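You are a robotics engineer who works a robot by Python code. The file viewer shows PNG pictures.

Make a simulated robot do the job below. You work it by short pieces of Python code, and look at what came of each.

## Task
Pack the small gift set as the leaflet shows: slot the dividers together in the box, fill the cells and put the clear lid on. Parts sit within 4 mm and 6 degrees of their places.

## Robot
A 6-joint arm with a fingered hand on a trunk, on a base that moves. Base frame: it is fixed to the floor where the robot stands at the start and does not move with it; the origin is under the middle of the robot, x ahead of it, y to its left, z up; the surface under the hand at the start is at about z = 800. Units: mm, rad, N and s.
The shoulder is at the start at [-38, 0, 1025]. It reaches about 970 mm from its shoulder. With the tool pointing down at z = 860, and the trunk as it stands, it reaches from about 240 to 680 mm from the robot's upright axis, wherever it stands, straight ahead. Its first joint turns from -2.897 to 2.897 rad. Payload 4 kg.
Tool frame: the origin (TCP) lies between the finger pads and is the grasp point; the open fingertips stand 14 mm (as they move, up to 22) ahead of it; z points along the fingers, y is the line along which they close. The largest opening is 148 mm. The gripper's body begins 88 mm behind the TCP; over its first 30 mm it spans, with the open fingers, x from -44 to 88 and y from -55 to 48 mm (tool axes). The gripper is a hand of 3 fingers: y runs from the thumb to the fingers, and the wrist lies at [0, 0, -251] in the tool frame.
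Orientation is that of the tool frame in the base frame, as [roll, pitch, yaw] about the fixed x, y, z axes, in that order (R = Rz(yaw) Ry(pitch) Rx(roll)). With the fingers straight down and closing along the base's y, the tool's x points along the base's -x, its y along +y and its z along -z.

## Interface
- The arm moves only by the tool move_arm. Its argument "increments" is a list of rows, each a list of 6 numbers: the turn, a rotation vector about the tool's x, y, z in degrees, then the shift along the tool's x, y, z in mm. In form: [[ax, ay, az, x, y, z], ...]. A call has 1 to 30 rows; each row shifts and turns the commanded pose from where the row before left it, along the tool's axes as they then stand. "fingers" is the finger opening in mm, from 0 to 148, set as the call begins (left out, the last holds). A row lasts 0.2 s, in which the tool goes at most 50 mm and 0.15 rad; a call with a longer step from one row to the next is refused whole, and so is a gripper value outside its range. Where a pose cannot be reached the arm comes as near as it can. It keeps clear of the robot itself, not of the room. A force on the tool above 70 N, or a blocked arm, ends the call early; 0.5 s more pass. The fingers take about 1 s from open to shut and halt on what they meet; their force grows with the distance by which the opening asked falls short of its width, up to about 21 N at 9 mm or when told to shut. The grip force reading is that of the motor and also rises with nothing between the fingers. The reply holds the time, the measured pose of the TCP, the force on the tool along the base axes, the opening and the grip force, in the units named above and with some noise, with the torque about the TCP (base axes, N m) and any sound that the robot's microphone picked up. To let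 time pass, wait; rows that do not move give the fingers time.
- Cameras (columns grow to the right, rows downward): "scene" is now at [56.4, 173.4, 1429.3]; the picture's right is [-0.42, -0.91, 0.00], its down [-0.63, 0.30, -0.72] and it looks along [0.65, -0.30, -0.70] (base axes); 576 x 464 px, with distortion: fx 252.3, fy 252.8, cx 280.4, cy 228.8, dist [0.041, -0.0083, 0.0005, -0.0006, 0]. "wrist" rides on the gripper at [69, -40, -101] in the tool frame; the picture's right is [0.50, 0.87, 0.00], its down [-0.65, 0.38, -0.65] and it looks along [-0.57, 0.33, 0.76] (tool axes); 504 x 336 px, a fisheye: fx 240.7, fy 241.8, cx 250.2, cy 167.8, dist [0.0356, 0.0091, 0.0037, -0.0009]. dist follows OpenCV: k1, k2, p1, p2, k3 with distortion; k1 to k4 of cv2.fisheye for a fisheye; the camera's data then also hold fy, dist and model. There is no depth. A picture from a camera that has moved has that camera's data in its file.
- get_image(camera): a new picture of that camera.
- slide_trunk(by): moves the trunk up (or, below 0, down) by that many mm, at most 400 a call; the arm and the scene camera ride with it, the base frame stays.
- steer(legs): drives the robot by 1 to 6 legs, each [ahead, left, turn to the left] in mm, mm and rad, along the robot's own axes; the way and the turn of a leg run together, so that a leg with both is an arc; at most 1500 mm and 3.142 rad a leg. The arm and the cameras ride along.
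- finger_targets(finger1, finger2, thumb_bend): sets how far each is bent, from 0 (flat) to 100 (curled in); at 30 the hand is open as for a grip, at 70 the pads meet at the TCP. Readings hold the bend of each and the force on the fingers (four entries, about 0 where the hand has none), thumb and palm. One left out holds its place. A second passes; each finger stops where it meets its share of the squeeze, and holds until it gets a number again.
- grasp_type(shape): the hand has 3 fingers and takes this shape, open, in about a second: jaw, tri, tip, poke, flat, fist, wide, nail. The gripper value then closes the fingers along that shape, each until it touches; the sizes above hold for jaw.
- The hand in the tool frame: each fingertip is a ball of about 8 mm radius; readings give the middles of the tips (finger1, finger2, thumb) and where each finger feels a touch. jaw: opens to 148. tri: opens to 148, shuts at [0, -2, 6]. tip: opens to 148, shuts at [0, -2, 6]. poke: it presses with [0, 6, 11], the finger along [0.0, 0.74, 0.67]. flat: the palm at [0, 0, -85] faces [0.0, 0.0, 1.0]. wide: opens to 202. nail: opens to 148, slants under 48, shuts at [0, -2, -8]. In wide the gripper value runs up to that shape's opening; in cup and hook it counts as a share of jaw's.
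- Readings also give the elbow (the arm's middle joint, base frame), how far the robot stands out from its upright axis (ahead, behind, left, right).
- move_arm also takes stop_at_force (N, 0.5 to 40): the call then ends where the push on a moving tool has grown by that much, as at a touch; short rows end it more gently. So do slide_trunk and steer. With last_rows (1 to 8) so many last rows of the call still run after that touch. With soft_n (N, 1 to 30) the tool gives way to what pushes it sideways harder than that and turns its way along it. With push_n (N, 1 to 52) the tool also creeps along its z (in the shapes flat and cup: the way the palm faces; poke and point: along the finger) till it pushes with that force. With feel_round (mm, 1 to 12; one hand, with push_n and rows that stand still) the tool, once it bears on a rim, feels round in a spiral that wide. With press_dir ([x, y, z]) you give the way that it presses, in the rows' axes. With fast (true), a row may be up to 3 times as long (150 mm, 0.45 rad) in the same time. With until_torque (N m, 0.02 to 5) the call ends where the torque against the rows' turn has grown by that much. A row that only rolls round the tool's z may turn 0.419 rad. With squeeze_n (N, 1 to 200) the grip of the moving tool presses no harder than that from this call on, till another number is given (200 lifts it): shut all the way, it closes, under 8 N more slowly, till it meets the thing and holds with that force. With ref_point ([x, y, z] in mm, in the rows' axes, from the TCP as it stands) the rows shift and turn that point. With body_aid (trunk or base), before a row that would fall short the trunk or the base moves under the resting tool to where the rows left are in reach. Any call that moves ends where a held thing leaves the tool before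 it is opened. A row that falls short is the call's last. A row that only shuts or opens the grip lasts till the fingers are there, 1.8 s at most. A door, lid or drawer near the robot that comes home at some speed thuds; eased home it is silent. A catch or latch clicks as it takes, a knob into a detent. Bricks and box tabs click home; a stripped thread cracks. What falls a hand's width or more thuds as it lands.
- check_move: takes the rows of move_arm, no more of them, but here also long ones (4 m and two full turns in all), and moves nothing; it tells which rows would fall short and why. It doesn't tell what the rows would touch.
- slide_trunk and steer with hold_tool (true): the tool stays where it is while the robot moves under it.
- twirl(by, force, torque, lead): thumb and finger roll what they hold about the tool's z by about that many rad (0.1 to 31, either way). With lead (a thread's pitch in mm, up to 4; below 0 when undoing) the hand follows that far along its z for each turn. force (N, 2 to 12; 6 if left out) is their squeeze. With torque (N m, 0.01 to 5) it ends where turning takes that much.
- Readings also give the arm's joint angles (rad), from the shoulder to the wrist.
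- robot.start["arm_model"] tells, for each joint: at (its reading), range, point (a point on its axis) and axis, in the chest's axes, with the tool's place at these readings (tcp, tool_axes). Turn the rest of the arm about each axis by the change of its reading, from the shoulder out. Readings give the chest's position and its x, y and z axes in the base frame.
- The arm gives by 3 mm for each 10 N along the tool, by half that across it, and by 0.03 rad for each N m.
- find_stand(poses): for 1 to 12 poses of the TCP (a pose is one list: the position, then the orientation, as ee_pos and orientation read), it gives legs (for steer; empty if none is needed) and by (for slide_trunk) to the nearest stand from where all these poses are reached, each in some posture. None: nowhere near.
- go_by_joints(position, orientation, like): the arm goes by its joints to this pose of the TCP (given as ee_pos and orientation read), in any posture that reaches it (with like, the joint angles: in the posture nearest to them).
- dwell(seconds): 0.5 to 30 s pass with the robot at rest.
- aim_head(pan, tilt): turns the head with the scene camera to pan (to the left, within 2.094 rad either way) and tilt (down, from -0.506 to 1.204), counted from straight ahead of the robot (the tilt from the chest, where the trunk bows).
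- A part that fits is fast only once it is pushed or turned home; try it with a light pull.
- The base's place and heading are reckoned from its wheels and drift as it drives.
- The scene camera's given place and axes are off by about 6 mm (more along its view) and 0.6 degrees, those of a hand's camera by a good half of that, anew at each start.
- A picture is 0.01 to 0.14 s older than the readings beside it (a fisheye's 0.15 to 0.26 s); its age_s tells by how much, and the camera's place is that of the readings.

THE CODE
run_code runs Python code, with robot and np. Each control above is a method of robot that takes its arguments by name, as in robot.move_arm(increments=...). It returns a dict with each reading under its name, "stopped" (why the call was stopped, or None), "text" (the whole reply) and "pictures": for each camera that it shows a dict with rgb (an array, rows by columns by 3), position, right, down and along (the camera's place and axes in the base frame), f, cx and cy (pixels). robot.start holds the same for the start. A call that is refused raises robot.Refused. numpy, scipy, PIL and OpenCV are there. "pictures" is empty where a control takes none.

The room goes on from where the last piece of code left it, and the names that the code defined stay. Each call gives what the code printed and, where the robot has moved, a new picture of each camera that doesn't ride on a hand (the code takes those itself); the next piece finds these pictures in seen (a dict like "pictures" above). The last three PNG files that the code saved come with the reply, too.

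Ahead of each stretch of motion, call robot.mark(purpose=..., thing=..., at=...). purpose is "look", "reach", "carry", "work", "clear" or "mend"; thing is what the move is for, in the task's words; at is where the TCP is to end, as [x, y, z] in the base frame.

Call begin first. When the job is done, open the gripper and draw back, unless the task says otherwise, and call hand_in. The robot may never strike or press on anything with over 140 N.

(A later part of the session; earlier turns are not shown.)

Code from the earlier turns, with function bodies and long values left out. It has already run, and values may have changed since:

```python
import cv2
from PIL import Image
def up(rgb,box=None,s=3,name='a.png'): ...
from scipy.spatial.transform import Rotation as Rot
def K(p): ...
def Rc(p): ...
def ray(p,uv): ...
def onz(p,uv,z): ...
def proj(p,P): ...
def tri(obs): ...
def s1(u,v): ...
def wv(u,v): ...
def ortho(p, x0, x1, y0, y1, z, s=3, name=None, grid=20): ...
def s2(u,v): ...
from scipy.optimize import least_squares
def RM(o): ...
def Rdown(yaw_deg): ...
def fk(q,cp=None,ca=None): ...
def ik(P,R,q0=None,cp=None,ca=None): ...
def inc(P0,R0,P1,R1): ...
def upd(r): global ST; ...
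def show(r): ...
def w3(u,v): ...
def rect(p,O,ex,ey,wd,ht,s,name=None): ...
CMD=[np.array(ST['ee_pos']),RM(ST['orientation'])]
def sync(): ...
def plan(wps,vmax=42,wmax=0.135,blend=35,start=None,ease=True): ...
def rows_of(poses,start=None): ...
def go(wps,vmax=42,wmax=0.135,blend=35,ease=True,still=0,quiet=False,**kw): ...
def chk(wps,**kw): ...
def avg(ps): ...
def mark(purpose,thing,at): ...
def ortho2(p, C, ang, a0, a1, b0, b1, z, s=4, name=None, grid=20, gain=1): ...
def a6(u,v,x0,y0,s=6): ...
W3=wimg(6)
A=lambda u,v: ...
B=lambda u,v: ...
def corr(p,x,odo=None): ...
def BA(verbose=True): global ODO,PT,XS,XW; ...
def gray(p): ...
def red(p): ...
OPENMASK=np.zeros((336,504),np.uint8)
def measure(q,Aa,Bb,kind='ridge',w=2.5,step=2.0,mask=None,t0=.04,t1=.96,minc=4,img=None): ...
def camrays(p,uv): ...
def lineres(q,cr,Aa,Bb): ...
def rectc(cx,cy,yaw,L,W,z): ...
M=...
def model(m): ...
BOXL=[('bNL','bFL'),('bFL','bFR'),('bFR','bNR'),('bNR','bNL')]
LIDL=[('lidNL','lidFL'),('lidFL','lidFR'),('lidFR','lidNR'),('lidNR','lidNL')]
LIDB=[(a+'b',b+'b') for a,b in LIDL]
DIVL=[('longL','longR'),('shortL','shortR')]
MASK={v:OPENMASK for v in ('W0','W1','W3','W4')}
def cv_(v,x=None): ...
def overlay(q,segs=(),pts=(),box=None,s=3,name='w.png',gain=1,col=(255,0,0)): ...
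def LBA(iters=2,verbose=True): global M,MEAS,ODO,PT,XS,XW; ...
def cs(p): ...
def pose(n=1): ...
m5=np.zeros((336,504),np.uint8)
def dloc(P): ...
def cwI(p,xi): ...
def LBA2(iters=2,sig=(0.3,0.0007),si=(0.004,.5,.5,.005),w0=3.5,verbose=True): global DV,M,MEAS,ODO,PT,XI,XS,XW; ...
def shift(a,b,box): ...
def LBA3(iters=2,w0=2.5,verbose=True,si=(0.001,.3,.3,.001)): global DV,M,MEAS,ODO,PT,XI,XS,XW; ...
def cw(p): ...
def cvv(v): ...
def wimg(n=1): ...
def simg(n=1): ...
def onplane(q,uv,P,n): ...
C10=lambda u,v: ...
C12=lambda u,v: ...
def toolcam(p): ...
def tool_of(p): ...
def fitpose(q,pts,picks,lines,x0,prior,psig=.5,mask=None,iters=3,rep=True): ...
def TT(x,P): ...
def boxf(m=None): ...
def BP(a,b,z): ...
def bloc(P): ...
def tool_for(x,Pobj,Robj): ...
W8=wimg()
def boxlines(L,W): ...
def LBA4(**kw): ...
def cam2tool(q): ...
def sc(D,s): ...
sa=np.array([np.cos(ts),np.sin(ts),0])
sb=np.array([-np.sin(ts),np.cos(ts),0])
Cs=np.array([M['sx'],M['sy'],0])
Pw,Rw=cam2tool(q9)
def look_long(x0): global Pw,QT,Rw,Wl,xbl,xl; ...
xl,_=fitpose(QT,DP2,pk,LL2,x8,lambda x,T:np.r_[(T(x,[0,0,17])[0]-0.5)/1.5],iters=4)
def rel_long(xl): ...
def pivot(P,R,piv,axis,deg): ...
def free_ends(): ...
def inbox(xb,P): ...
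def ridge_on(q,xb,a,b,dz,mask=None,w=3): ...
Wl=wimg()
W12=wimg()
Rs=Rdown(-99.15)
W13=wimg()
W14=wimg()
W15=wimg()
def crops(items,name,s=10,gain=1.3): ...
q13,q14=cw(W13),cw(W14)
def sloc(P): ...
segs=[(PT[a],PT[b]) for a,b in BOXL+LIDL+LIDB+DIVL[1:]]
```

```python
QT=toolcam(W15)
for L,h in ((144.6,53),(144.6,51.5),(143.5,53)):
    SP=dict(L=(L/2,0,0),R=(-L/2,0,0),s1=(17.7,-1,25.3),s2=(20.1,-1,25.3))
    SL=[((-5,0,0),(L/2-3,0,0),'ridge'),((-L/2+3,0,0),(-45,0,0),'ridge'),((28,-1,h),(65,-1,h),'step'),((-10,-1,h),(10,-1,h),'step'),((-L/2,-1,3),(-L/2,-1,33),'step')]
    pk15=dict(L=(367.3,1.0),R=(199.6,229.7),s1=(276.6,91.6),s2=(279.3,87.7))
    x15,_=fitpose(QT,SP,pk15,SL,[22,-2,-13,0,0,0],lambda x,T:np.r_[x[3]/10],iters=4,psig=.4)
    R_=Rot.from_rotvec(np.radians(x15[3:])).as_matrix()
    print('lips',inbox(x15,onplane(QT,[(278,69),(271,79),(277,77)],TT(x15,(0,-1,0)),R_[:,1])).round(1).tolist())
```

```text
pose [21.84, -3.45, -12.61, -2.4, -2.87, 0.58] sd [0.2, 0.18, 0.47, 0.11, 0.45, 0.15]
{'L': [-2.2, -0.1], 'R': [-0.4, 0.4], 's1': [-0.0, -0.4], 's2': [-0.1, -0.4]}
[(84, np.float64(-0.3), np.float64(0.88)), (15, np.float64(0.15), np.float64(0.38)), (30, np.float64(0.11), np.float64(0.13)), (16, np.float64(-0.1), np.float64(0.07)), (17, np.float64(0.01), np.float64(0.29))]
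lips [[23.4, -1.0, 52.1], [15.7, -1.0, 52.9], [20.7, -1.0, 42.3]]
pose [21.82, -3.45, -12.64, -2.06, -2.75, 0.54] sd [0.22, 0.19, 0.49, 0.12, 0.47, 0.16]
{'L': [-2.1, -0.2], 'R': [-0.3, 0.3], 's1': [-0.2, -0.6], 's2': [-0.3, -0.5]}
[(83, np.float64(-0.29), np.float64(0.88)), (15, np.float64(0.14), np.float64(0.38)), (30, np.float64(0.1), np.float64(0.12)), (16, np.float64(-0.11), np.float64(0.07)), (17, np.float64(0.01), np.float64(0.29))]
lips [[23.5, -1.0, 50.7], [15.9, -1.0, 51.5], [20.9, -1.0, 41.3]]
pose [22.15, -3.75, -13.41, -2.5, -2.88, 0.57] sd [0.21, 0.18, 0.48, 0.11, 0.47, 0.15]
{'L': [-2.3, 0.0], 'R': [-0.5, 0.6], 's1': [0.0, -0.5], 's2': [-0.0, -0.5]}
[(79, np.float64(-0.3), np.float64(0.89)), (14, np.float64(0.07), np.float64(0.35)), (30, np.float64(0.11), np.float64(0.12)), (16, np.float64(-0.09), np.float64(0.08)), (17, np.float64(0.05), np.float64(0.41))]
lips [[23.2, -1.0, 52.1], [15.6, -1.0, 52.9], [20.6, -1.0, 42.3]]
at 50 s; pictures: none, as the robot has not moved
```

```python
def fit2(q,pts,picks,lines,x0,prior,psig=.5,mask=None,iters=4,rep=True,w0=3,npose=6):
    # lines: (a,b,bright_offset) or callable(x)->list ; bright_offset None = unsigned step
    x=np.array(x0,float);ms=[]
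    gl=(lambda x:lines(x)) if callable(lines) else (lambda x:lines)
    gp=(lambda x:pts(x)) if callable(pts) else (lambda x:pts)
    T=lambda x,P:TT(x[:6],P)
    for it in range(iters):
        def f(x):
            res=[prior(x)];L=gl(x)
            if picks: P=gp(x);res.append(((proj(q,T(x,[P[k] for k in picks]))-np.array(list(picks.values())))/psig).ravel())
            for i,cr in ms:
                e=lineres(q,cr,T(x,L[i][0]),T(x,L[i][1]));res.append(e/.2/np.sqrt(max(1,len(e)/4)))
            return np.concatenate(res)
        ms=[]
        for i,(a,b,o) in enumerate(gl(x)):
            a=np.array(a,float);b=np.array(b,float)
            if o is None: kind='step'
            elif isinstance(o,str): kind=o
            else:
                m_=(a+b)/2;u=proj(q,T(x,[m_,m_+(b-a)*1e-2,m_+np.array(o)]));d=u[1]-u[0];kind='up' if (u[2]-u[0])@[-d[1],d[0]]>0 else 'down'
            uv=measure(q,T(x,a),T(x,b),kind=kind,w=w0 if it<2 else 1.5,mask=mask,t0=.02,t1=.98,minc=6)
            if len(uv)>3: ms.append((i,camrays(q,uv)))
        s=least_squares(f,x,loss='soft_l1',f_scale=.8);x=s.x
    if rep:
        print('pose',x.round(2).tolist(),'sd',np.sqrt(np.diag(np.linalg.pinv(s.jac.T@s.jac))).round(2).tolist());L=gl(x)
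        if picks: P=gp(x);print('  ',{k:(proj(q,T(x,P[k]))[0]-picks[k]).round(1).tolist() for k in picks})
        print('  ',[(i,len(cr),float(np.median(lineres(q,cr,T(x,L[i][0]),T(x,L[i][1]))).round(2)),float(lineres(q,cr,T(x,L[i][0]),T(x,L[i][1])).std().round(2))) for i,cr in ms])
    return x
def inner(Li,Wi):
    l,w_=Li/2,Wi/2
    return [((-l,w_,0),(l,w_,0),(0,1,0)),((l,w_,0),(l,-w_,0),(1,0,0)),((l,-w_,0),(-l,-w_,0),(0,-1,0)),((-l,-w_,0),(-l,w_,0),(-1,0,0))]
for nm,W_,mk_ in (('W12',W12,m5),('W8',W8,MASK['W8']),('W3',W3,OPENMASK)):
    fit2(cw(W_),{},{},lambda x:inner(x[6],x[7]),[416.5,-264.6,853.2,0,0,-9.1,215,147.2],lambda x:np.r_[x[3]/.2,x[4]/.2,(x[2]-853.2)/.1],mask=mk_)
def SLf(L,h): return [((-5,-1,0),(L/2-3,-1,0),(0,1,0)),((5,1,0),(L/2-3,1,0),(0,-1,0)),((-L/2+3,-1,0),(-45,-1,0),(0,1,0)),((28,-1,h),(65,-1,h),None),((-10,-1,h),(10,-1,h),None),((-L/2,-1,3),(-L/2,-1,33),None)]
for L,h in ((144.6,53),(144,52)):
    SP=dict(L=(L/2,0,0),R=(-L/2,0,0),s1=(17.7,-1,25.3),s2=(20.1,-1,25.3))
    x15=fit2(QT,SP,pk15,SLf(L,h),[22,-3,-12.6,-2,-2.5,0.5],lambda x:np.r_[x[3]/10],psig=.4)
    R_=Rot.from_rotvec(np.radians(x15[3:])).as_matrix()
    print('lips',inbox(x15,onplane(QT,[(278,69),(271,79),(277,77)],TT(x15,(0,-1,0)),R_[:,1])).round(1).tolist())
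```

```text
pose [417.12, -265.43, 853.2, -0.03, 0.06, -9.16, 216.14, 147.94] sd [0.25, 0.14, 0.1, 0.17, 0.13, 0.09, 0.35, 0.18]
   [(0, 83, -0.0, 0.13), (1, 45, 0.0, 0.09), (2, 69, -0.0, 0.11), (3, 20, -0.0, 0.03)]
pose [416.51, -263.97, 853.2, -0.01, 0.01, -9.08, 214.55, 146.8] sd [0.26, 0.19, 0.1, 0.2, 0.15, 0.1, 0.49, 0.24]
   [(0, 63, -0.0, 0.11), (1, 8, -0.0, 0.08), (2, 87, -0.0, 0.09), (3, 18, 0.02, 0.05)]
pose [417.53, -260.01, 853.2, 0.43, 0.2, -9.12, 214.32, 147.08] sd [0.21, 0.17, 0.1, 0.3, 0.22, 0.1, 0.38, 0.54]
   [(0, 93, -0.01, 0.09), (1, 48, 0.0, 0.19), (2, 73, 0.0, 0.17), (3, 56, -0.0, 0.09)]
pose [21.58, -3.7, -13.75, -2.28, -1.49, 0.45] sd [0.17, 0.15, 0.37, 0.09, 0.35, 0.12]
   {'L': [-0.1, 0.1], 'R': [-0.5, -0.2], 's1': [0.1, -0.1], 's2': [0.0, -0.1]}
   [(0, 88, 0.09, 0.06), (1, 78, -0.05, 0.12), (2, 13, 0.0, 0.18), (3, 29, -0.0, 0.08), (4, 15, -0.0, 0.08), (5, 17, -0.0, 0.38)]
lips [[22.7, -1.0, 52.1], [15.1, -1.0, 52.8], [20.3, -1.0, 42.5]]
pose [21.71, -3.89, -14.22, -2.13, -1.31, 0.38] sd [0.19, 0.16, 0.4, 0.1, 0.37, 0.13]
   {'L': [-0.1, 0.1], 'R': [-0.5, -0.2], 's1': [-0.1, -0.3], 's2': [-0.1, -0.3]}
   [(0, 88, 0.09, 0.06), (1, 78, -0.09, 0.12), (2, 13, -0.0, 0.18), (3, 30, 0.0, 0.09), (4, 15, 0.0, 0.07), (5, 17, 0.1, 0.39)]
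lips [[22.7, -1.0, 51.1], [15.1, -1.0, 51.9], [20.4, -1.0, 41.8]]
at 50 s; pictures: none, as the robot has not moved
```

```python
L_,h_=144.6,53
SP=dict(L=(L_/2,0,0),R=(-L_/2,0,0),s1=(17.7,-1,25.3),s2=(20.1,-1,25.3))
x15=fit2(QT,SP,pk15,SLf(L_,h_),x15,lambda x:np.r_[x[3]/10],psig=.4,rep=False)
M['bx'],M['by'],M['byaw'],M['bz']=416.2,-264.4,-9.13,853.2
Pt,Rt=tool_for(x15,BP(47.8,0,853.2+6+53),Rdown(-99.13));print(Pt)
wps=[(CMD[0]+[0,0,30],Rs,25),(Pt+[-5,20,26],Rt),(Pt+[0,0,12],Rt,25),(Pt,Rt,8)]
mark('carry','short divider',Pt)
r=go(wps,blend=20,still=2)
W16=wimg();overlay(cw(W16),[(BP(a,b,853.2),BP(c,d,853.2)) for a,b,c,d in ((-107.5,73.5,107.5,73.5),(107.5,73.5,107.5,-73.5),(107.5,-73.5,-107.5,-73.5),(-107,19,107,19))],s=3,gain=1.2)
```

```text
[ 463.3 -293.4  897.8]
{'stopped': None, 't': 52.7, 'ee_pos': [464.2, -293.2, 897.6], 'orientation': [-3.104, -0.024, 1.415], 'ft_force': [-0.1, -0.2, -0.2], 'ft_torque': [0.0, 0.01, 0.02], 'width': 3.2, 'finger_force': 20.9, 'bend': [71.0, 71.0, 68.0], 'finger forces': [0.0, 0.0, 0.1, 0.0, 18.3, 0.0], 'fingertips': [[6.1, 3.6, 5.8], [-4.8, 3.0, 5.6], [0.3, -9.1, 5.1]]}
at 53 s; pictures: scene, w.png
```

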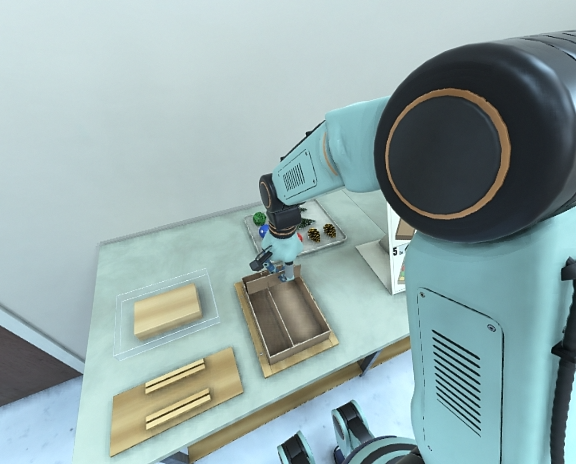

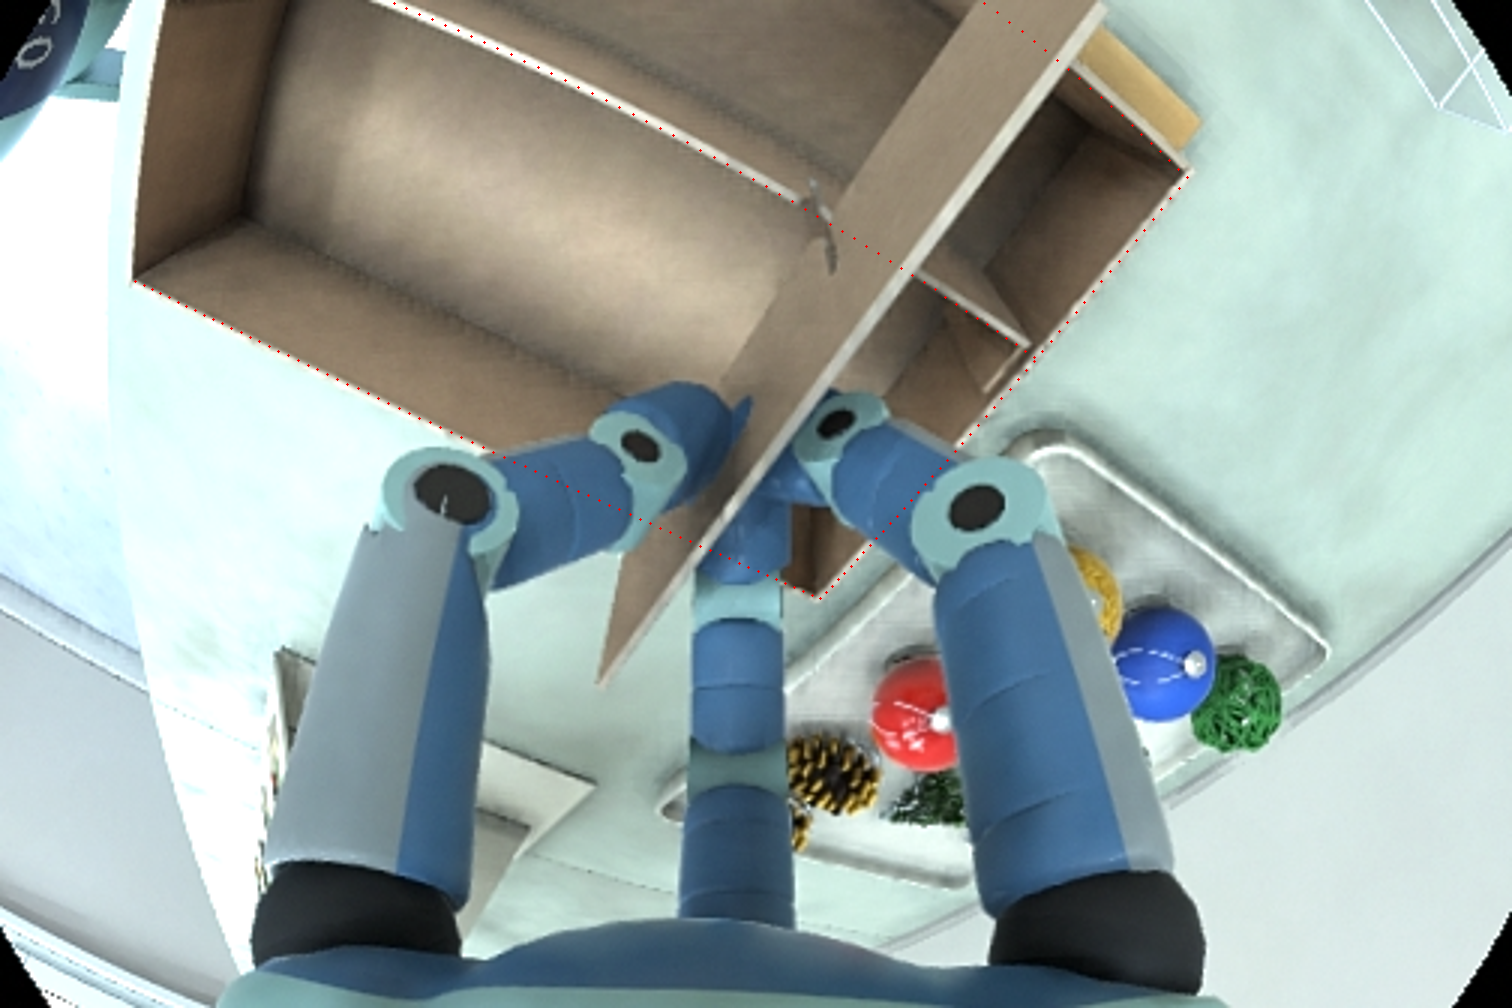

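```python
m16=np.zeros((336,504),np.uint8)
cv2.fillPoly(m16,[(np.array([(240,1008),(260,850),(380,480),(420,440),(590,420),(690,370),(715,370),(965,0),(1115,0),(850,380),(900,400),(1060,460),(1190,870),(1300,1008)])/3).astype(np.int32)],1)
def look_short(x0,picks=None,xb0=None):
    global Wl,xl,xbl,Pw,Rw,QT
    Wl=wimg();QT=toolcam(Wl);q=cw(Wl)
    xbl=fit2(q,{},{},inner(215,147),[M['bx'],M['by'],M['bz'],0,0,M['byaw']] if xb0 is None else xb0,lambda x:np.r_[x[3]/1,x[4]/1],mask=m16,iters=5)
    xl=fit2(QT,SP,picks or {},SLf(L_,h_),x0,lambda x:np.r_[(x[:3]-x0[:3])/(3 if picks else .3),(x[3:]-x0[3:])/3],psig=.4)
    Pw,Rw=cam2tool(q)
    for k,v in dict(Ltop=(L_/2,0,0),Lbot=(L_/2,0,h_),Rtop=(-L_/2,0,0),Rbot=(-L_/2,0,h_),mouth=(18.9,0,h_),slot=(18.9,0,25.3)).items(): print(k,inbox(xbl,Pw+Rw@TT(xl,v)))
    Rb=Rot.from_rotvec(np.radians(xbl[3:])).as_matrix()
    for nm,a,b in (('near',-50,30),('far',70,100)):
        o=[]
        for bb,sg in ((18,1),(20,-1)):
            A_,B_=TT(xbl,(a,bb,-2)),TT(xbl,(b,bb,-2));u=proj(q,[A_,B_,A_+sg*Rb[:,1]]);d=u[1]-u[0];kind='up' if (u[2]-u[0])@[-d[1],d[0]]>0 else 'down'
            uv=measure(q,A_,B_,kind=kind,w=3,mask=m16,t0=0,t1=1);o.append(np.median(inbox(xbl,onplane(q,uv,TT(xbl,(0,0,-2)),Rb[:,2])),0).round(1).tolist() if len(uv) else None)
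        print('long',nm,o)
    overlay(q,[(TT(xbl,a),TT(xbl,b)) for a,b,_ in inner(215,147)]+[(Pw+Rw@TT(xl,a),Pw+Rw@TT(xl,b)) for a,b,_ in SLf(L_,h_)],s=3,gain=1.1)
    crops([(Wl,(250,45,300,105)),(Wl,(335,0,385,50)),(Wl,(180,185,230,235))],'w2.png',gain=1.1)
look_short(x15)
```

```text
pose [414.95, -263.82, 853.26, -0.11, 0.03, -9.01] sd [0.44, 0.18, 0.16, 0.26, 0.29, 0.08]
   [(0, 23, 0.01, 0.05), (1, 54, -0.0, 0.14), (2, 58, -0.0, 0.08), (3, 44, 0.0, 0.11)]
pose [21.61, -3.6, -13.74, -2.05, -1.25, 0.4] sd [0.3, 0.11, 0.27, 0.08, 0.27, 0.09]
   [(0, 88, -0.0, 0.06), (1, 78, 0.0, 0.11), (2, 14, -0.01, 0.11), (3, 31, -0.01, 0.05), (4, 10, -0.01, 0.25), (5, 17, -0.0, 0.11)]
Ltop [49.  72.9 59. ]
Lbot [48.9 73.   6. ]
Rtop [ 48.6 -71.7  58.5]
Rbot [ 48.5 -71.6   5.5]
mouth [48.8 19.6  5.8]
slot [48.8 19.5 33.5]
long near [[-7.7, 17.6, -2.0], [-4.9, 19.6, -2.0]]
long far [[87.1, 18.3, -2.0], [87.1, 20.3, -2.0]]
at 53 s; pictures: w.png, w2.png
```

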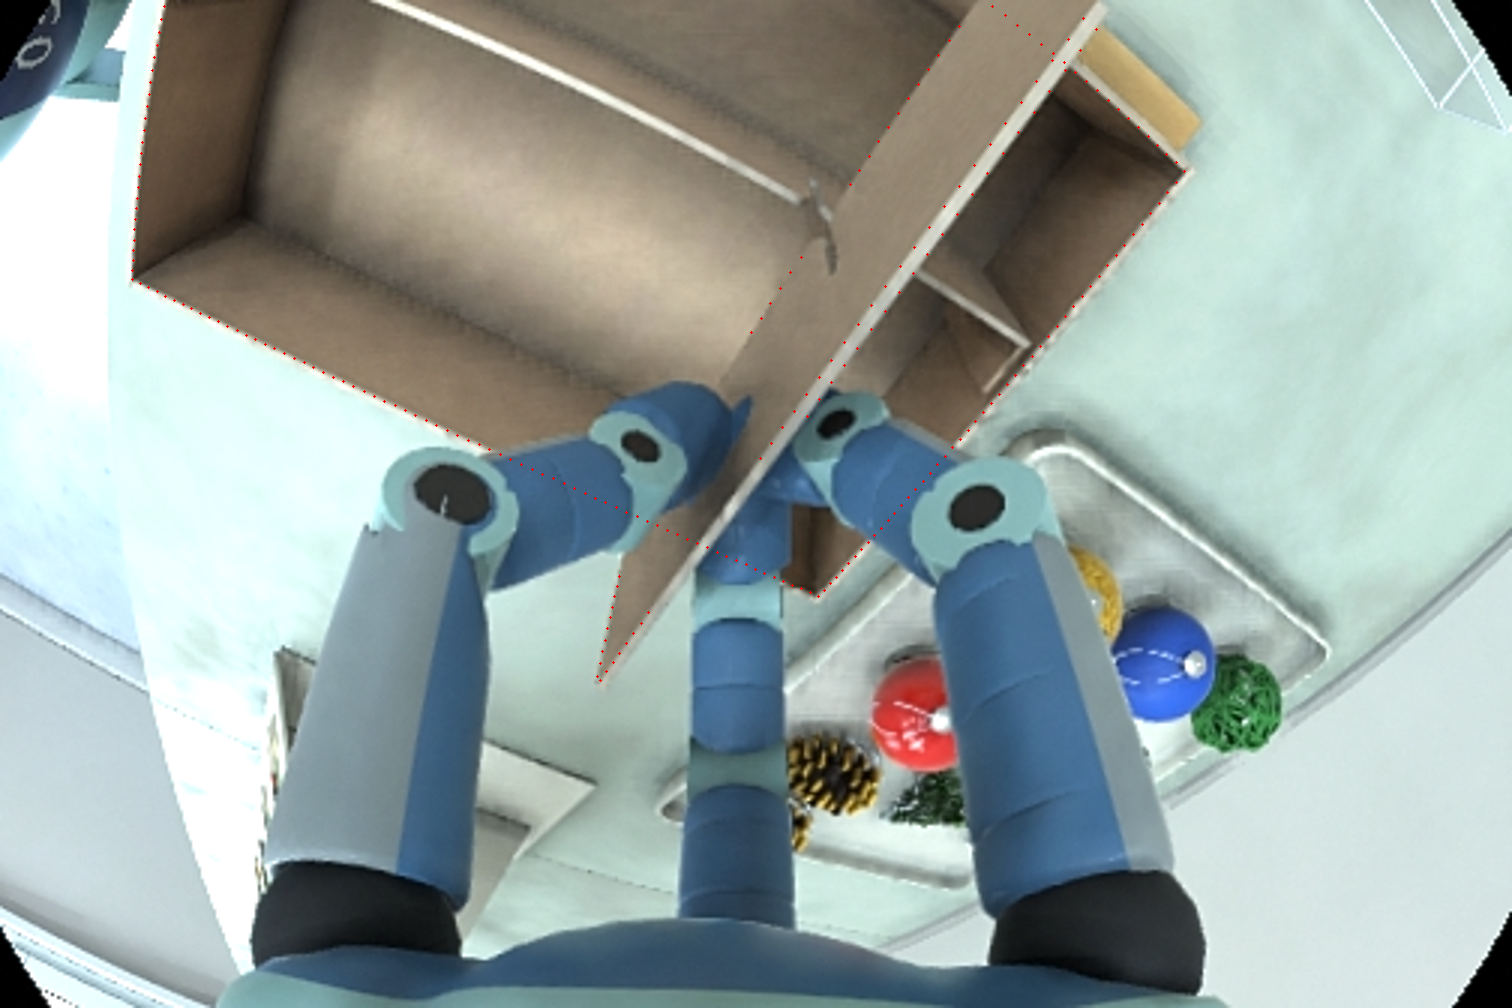

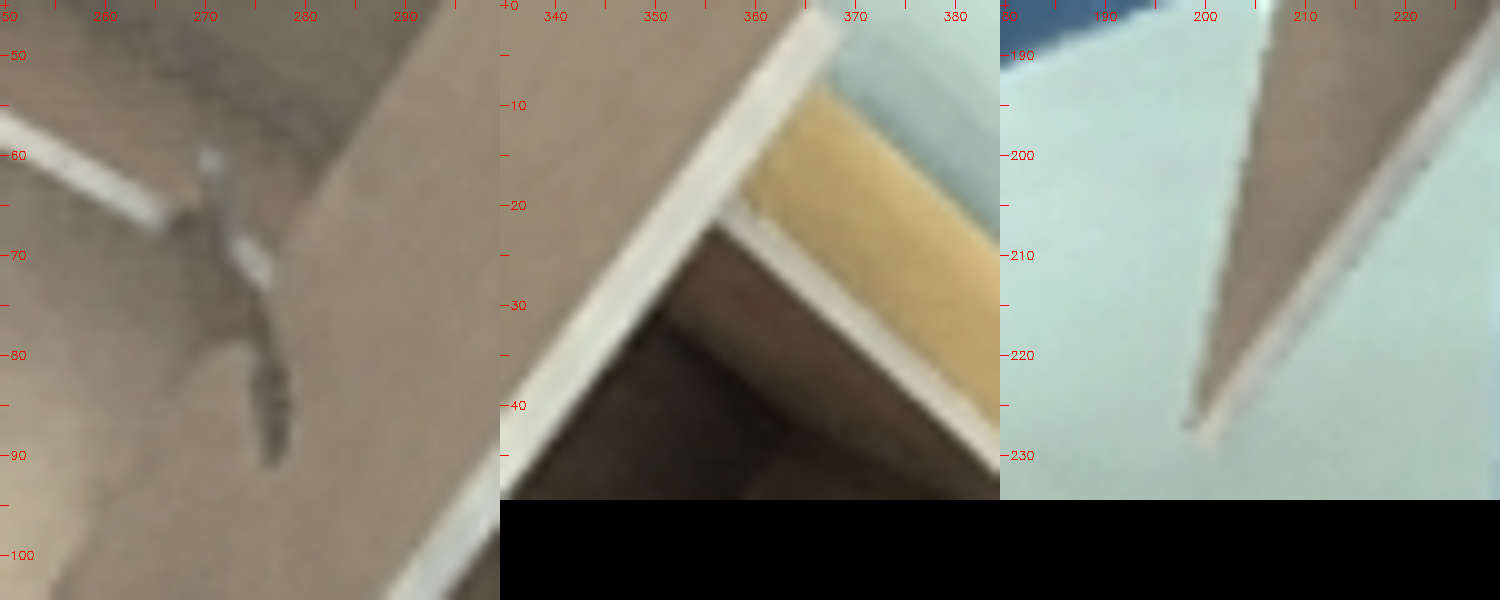

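```python
q=cw(Wl);Rb=Rot.from_rotvec(np.radians(xbl[3:])).as_matrix()
print('near lip',inbox(xbl,onplane(q,[(266,66.7)],TT(xbl,(0,0,-2)),Rb[:,2])),'slot bottom',inbox(xbl,onplane(q,[(270.5,60.3)],TT(xbl,(0,0,-28.5)),Rb[:,2])),'far lip',inbox(xbl,onplane(q,[(276.8,72.5)],TT(xbl,(0,0,-2)),Rb[:,2])),'far end',inbox(xbl,onplane(q,[w3(1028,345)],TT(xbl,(0,0,-2)),Rb[:,2])))
```

```text
near lip [[42.6 18.9 -2. ]] slot bottom [[ 47.3  19.2 -28.5]] far lip [[50.4 19.2 -2. ]] far end [[106.   19.6  -2. ]]
at 53 s; pictures: none, as the robot has not moved
```

```python
c_,ea,eb=boxf()
P1=CMD[0]-1.8*ea-0.6*eb+[0,0,-3.5];R1=Rot.from_euler('z',.1,degrees=True).as_matrix()@CMD[1]
mark('carry','short divider',P1)
r=go([(P1,R1,2)],ease=False,still=2)
look_short(xl)
```

```text
{'stopped': None, 't': 53.6, 'ee_pos': [459.9, -293.1, 894.6], 'orientation': [-3.104, -0.024, 1.415], 'ft_force': [0.7, 0.5, 0.3], 'ft_torque': [0.02, -0.01, 0.02], 'width': 3.2, 'finger_force': 20.4, 'bend': [71.0, 71.0, 68.0], 'finger forces': [0.0, 0.1, 0.1, 0.0, 18.2, 0.0], 'fingertips': [[6.1, 3.6, 5.8], [-4.8, 3.0, 5.6], [0.3, -9.1, 5.1]]}
pose [415.08, -263.87, 854.14, -0.06, -0.02, -8.96] sd [0.46, 0.18, 0.15, 0.25, 0.3, 0.09]
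   [(0, 26, 0.0, 0.08), (1, 53, 0.0, 0.15), (2, 55, -0.0, 0.08), (3, 45, 0.0, 0.11)]
pose [21.65, -3.58, -13.68, -2.03, -1.3, 0.43] sd [0.3, 0.11, 0.28, 0.08, 0.28, 0.09]
   [(0, 88, 0.0, 0.06), (1, 78, 0.0, 0.13), (2, 14, 0.0, 0.12), (3, 31, 0.0, 0.06), (4, 12, 0.0, 0.13), (5, 17, 0.0, 0.13)]
Ltop [46.5 72.4 55.1]
Lbot [46.3 72.5  2.1]
Rtop [ 46.1 -72.2  54.8]
Rbot [ 46.  -72.1   1.8]
mouth [46.2 19.1  2. ]
slot [46.3 19.1 29.7]
long near [[-8.2, 17.6, -2.0], [-6.1, 19.6, -2.0]]
long far [[84.8, 18.3, -2.0], [84.8, 20.3, -2.0]]
at 54 s; pictures: scene, w.png, w2.png
```

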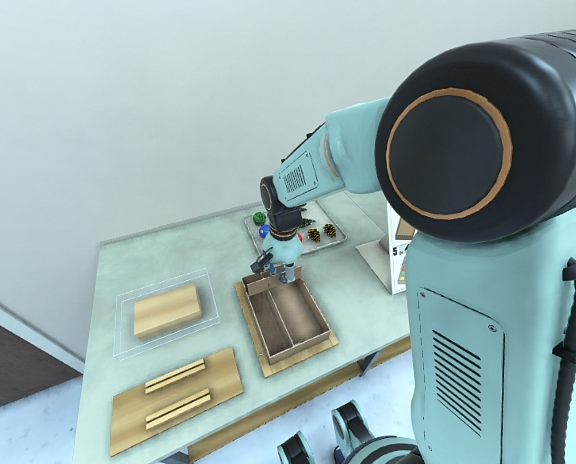

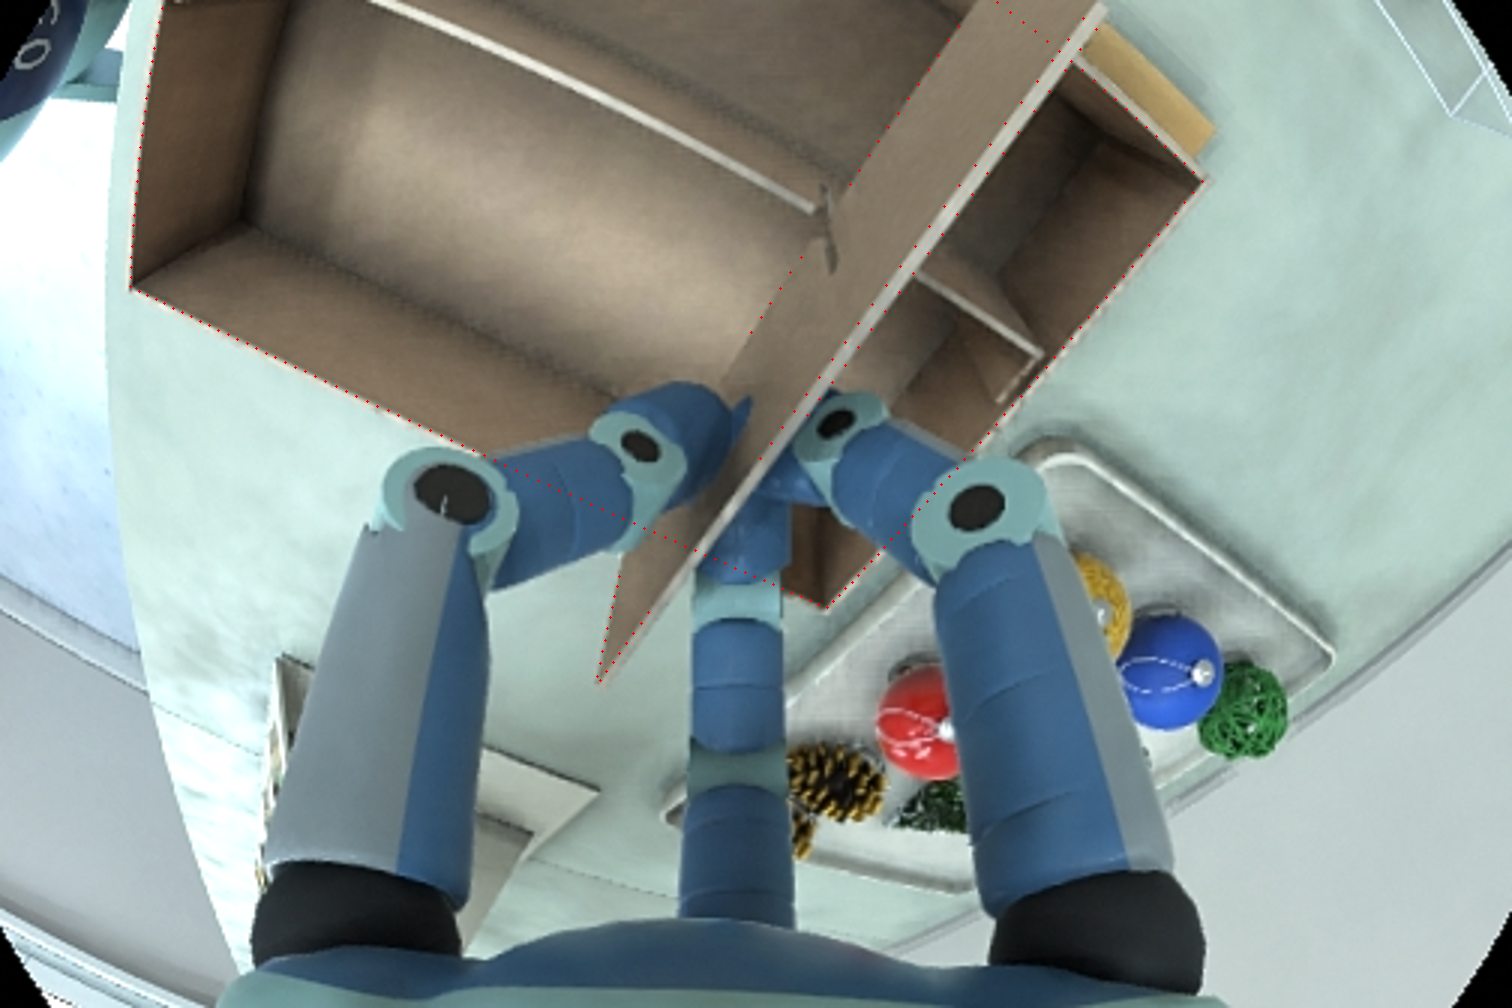

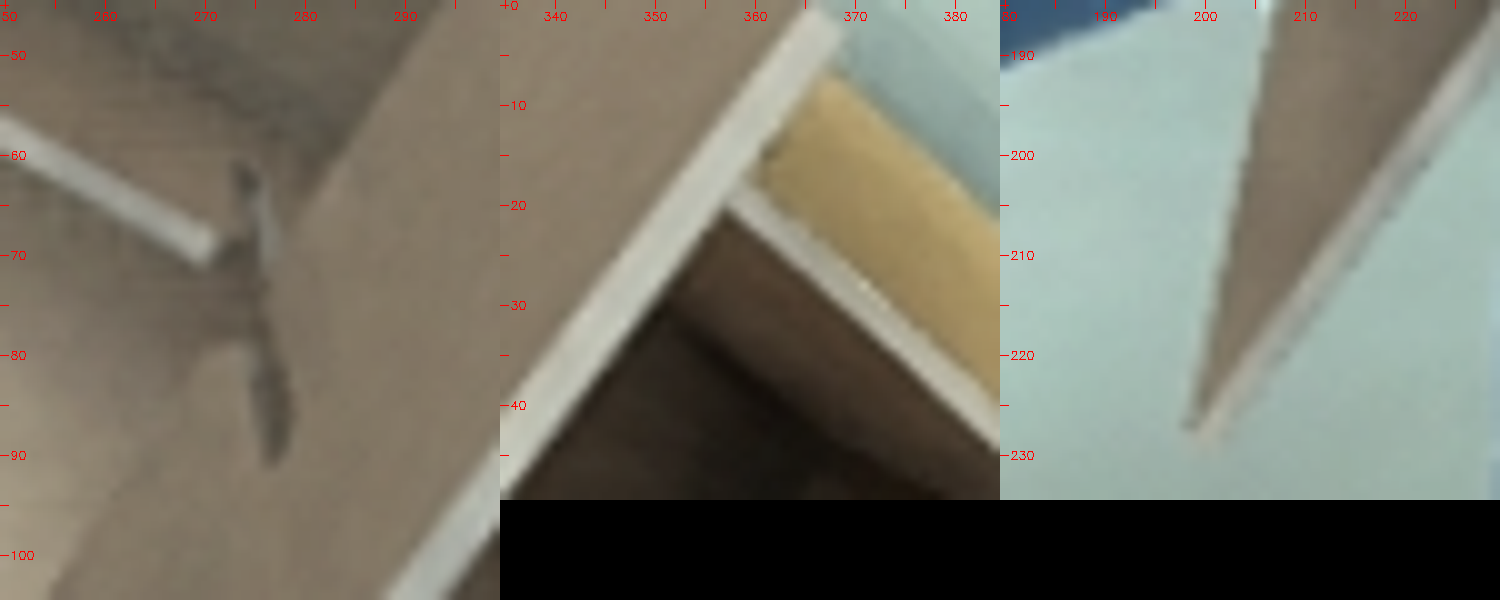

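```python
P1=CMD[0]+0.5*ea+[0,0,-25];R1=CMD[1].copy()
mark('carry','short divider',P1)
r=go([(P1,R1,3)],ease=False,still=2,stop_at_force=2)
look_short(xl,xb0=xbl)
```

```text
{'stopped': None, 't': 56.0, 'ee_pos': [461.5, -294.4, 868.3], 'orientation': [-3.104, -0.024, 1.415], 'ft_force': [1.4, -0.1, 0.3], 'ft_torque': [0.01, 0.0, -0.04], 'width': 3.2, 'finger_force': 21.2, 'bend': [71.0, 71.0, 68.0], 'finger forces': [0.1, 0.1, 0.0, 0.1, 18.2, 0.0], 'fingertips': [[6.1, 3.6, 5.8], [-4.8, 3.0, 5.6], [0.3, -9.1, 5.1]]}
pose [415.08, -263.54, 852.99, -0.11, 0.01, -9.01] sd [0.47, 0.17, 0.12, 0.21, 0.26, 0.09]
   [(0, 38, 0.0, 0.08), (1, 52, 0.0, 0.14), (2, 56, 0.0, 0.07), (3, 51, -0.0, 0.17)]
pose [21.67, -3.55, -13.65, -2.01, -1.34, 0.46] sd [0.3, 0.11, 0.27, 0.08, 0.27, 0.09]
   [(0, 88, 0.0, 0.06), (1, 78, 0.0, 0.07), (2, 14, 0.0, 0.11), (3, 27, -0.0, 0.13), (4, 9, -0.0, 0.08), (5, 17, 0.01, 0.21)]
Ltop [47.3 71.6 30. ]
Lbot [ 47.2  71.7 -23. ]
Rtop [ 47.  -73.   29.6]
Rbot [ 46.8 -72.9 -23.4]
mouth [ 47.1  18.3 -23.2]
slot [47.1 18.2  4.5]
long near [[-8.6, 17.4, -2.0], [-5.8, 19.5, -2.0]]
long far [[83.7, 18.2, -2.0], [83.7, 20.2, -2.0]]
at 56 s; pictures: scene, w.png, w2.png
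```

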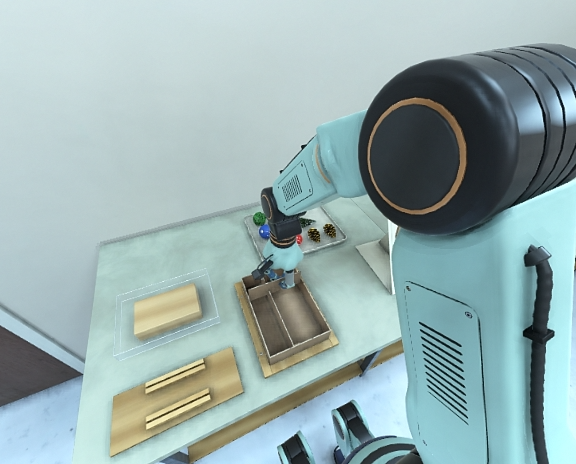

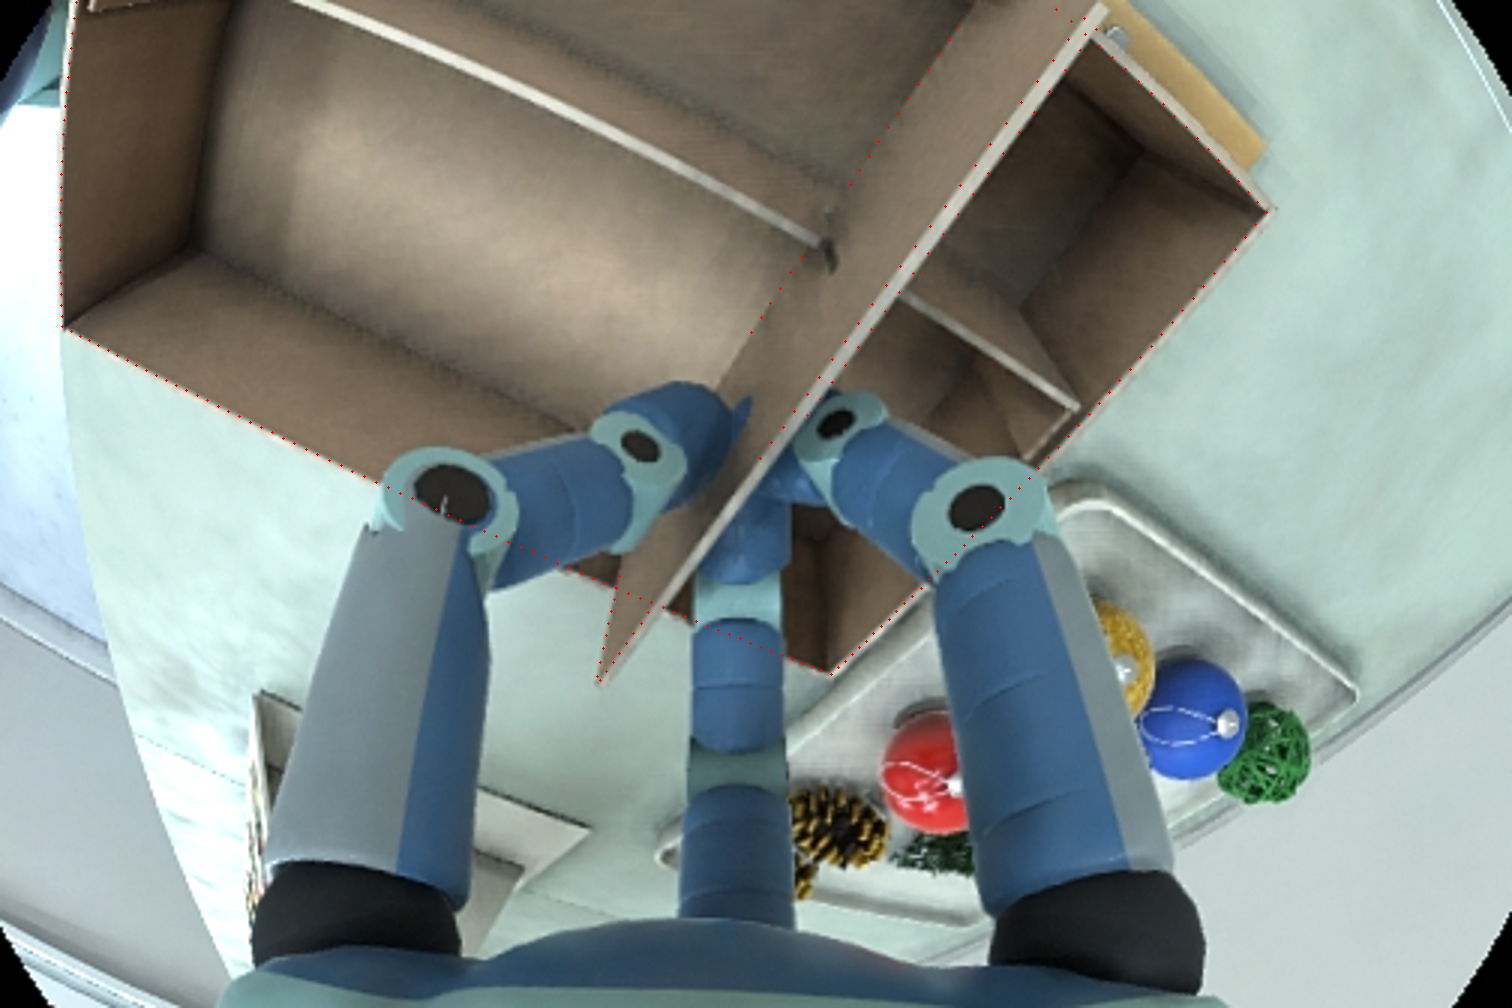

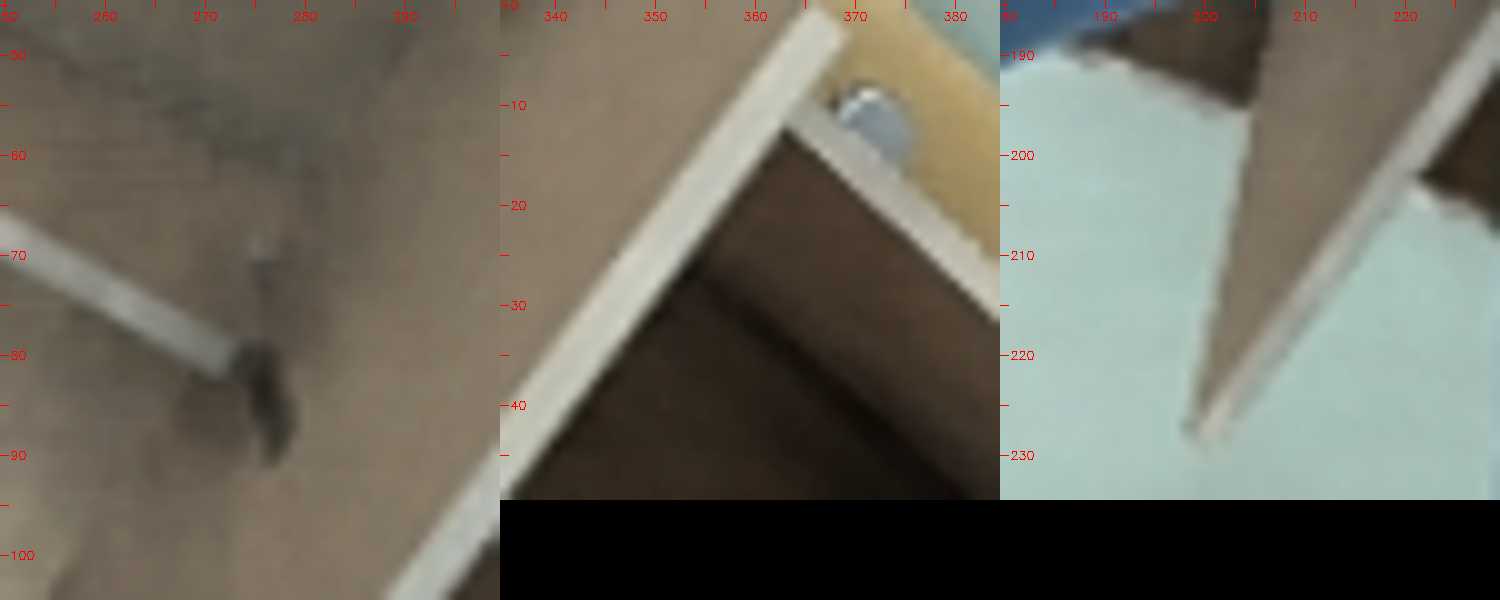

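```python
P1=CMD[0]+0.7*eb+[0,0,-4]
mark('work','short divider',P1+[0,0,-28])
r=go([(P1,R1,2),(P1+[0,0,-24],R1,3),(P1+[0,0,-32],R1,1.5)],ease=False,blend=0,stop_at_force=4,quiet=True)
print(r['stopped'],r['ee_pos'],r['ft_force'],r['ft_torque'],r['finger forces'],r['text'].split('\n')[-2:])
look_short(xl,xb0=xbl)
```

```text
stopped in row 15: the force on the tool changed by as much as was asked; the commanded pose now lies on the row's line, as far along as the tool got [462.4, -293.2, 838.8] [-0.2, -1.1, 0.5] [0.01, -0.03, 0.0] [0.0, 0.0, 0.0, 0.0, 18.8, 0.1] ['stops so far: 1', "stopped in row 15: the force on the tool changed by as much as was asked; the commanded pose now lies on the row's line, as far along as the tool got"]
pose [416.15, -263.72, 853.65, -0.04, 0.08, -9.25] sd [0.63, 0.26, 0.23, 0.26, 0.2, 0.16]
   [(0, 56, 0.0, 0.06), (1, 63, 0.0, 0.07), (2, 61, 0.0, 0.07)]
pose [21.71, -3.31, -13.65, -1.56, -1.73, 0.63] sd [0.3, 0.12, 0.28, 0.11, 0.27, 0.1]
   [(0, 88, -0.0, 0.05), (1, 78, 0.0, 0.07), (2, 14, 0.0, 0.08), (3, 13, 0.01, 0.25), (5, 16, 0.08, 0.16)]
Ltop [47.7 72.1 -1.9]
Lbot [ 47.2  71.9 -54.9]
Rtop [ 47.3 -72.5  -1.3]
Rbot [ 46.8 -72.7 -54.3]
mouth [ 47.   18.5 -54.7]
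slot [ 47.3  18.6 -27. ]
long near [[3.3, 17.1, -2.0], [3.7, 19.1, -2.0]]
long far [[78.6, 17.8, -2.0], [83.6, 19.8, -2.0]]
at 59 s; pictures: scene, w.png, w2.png
```

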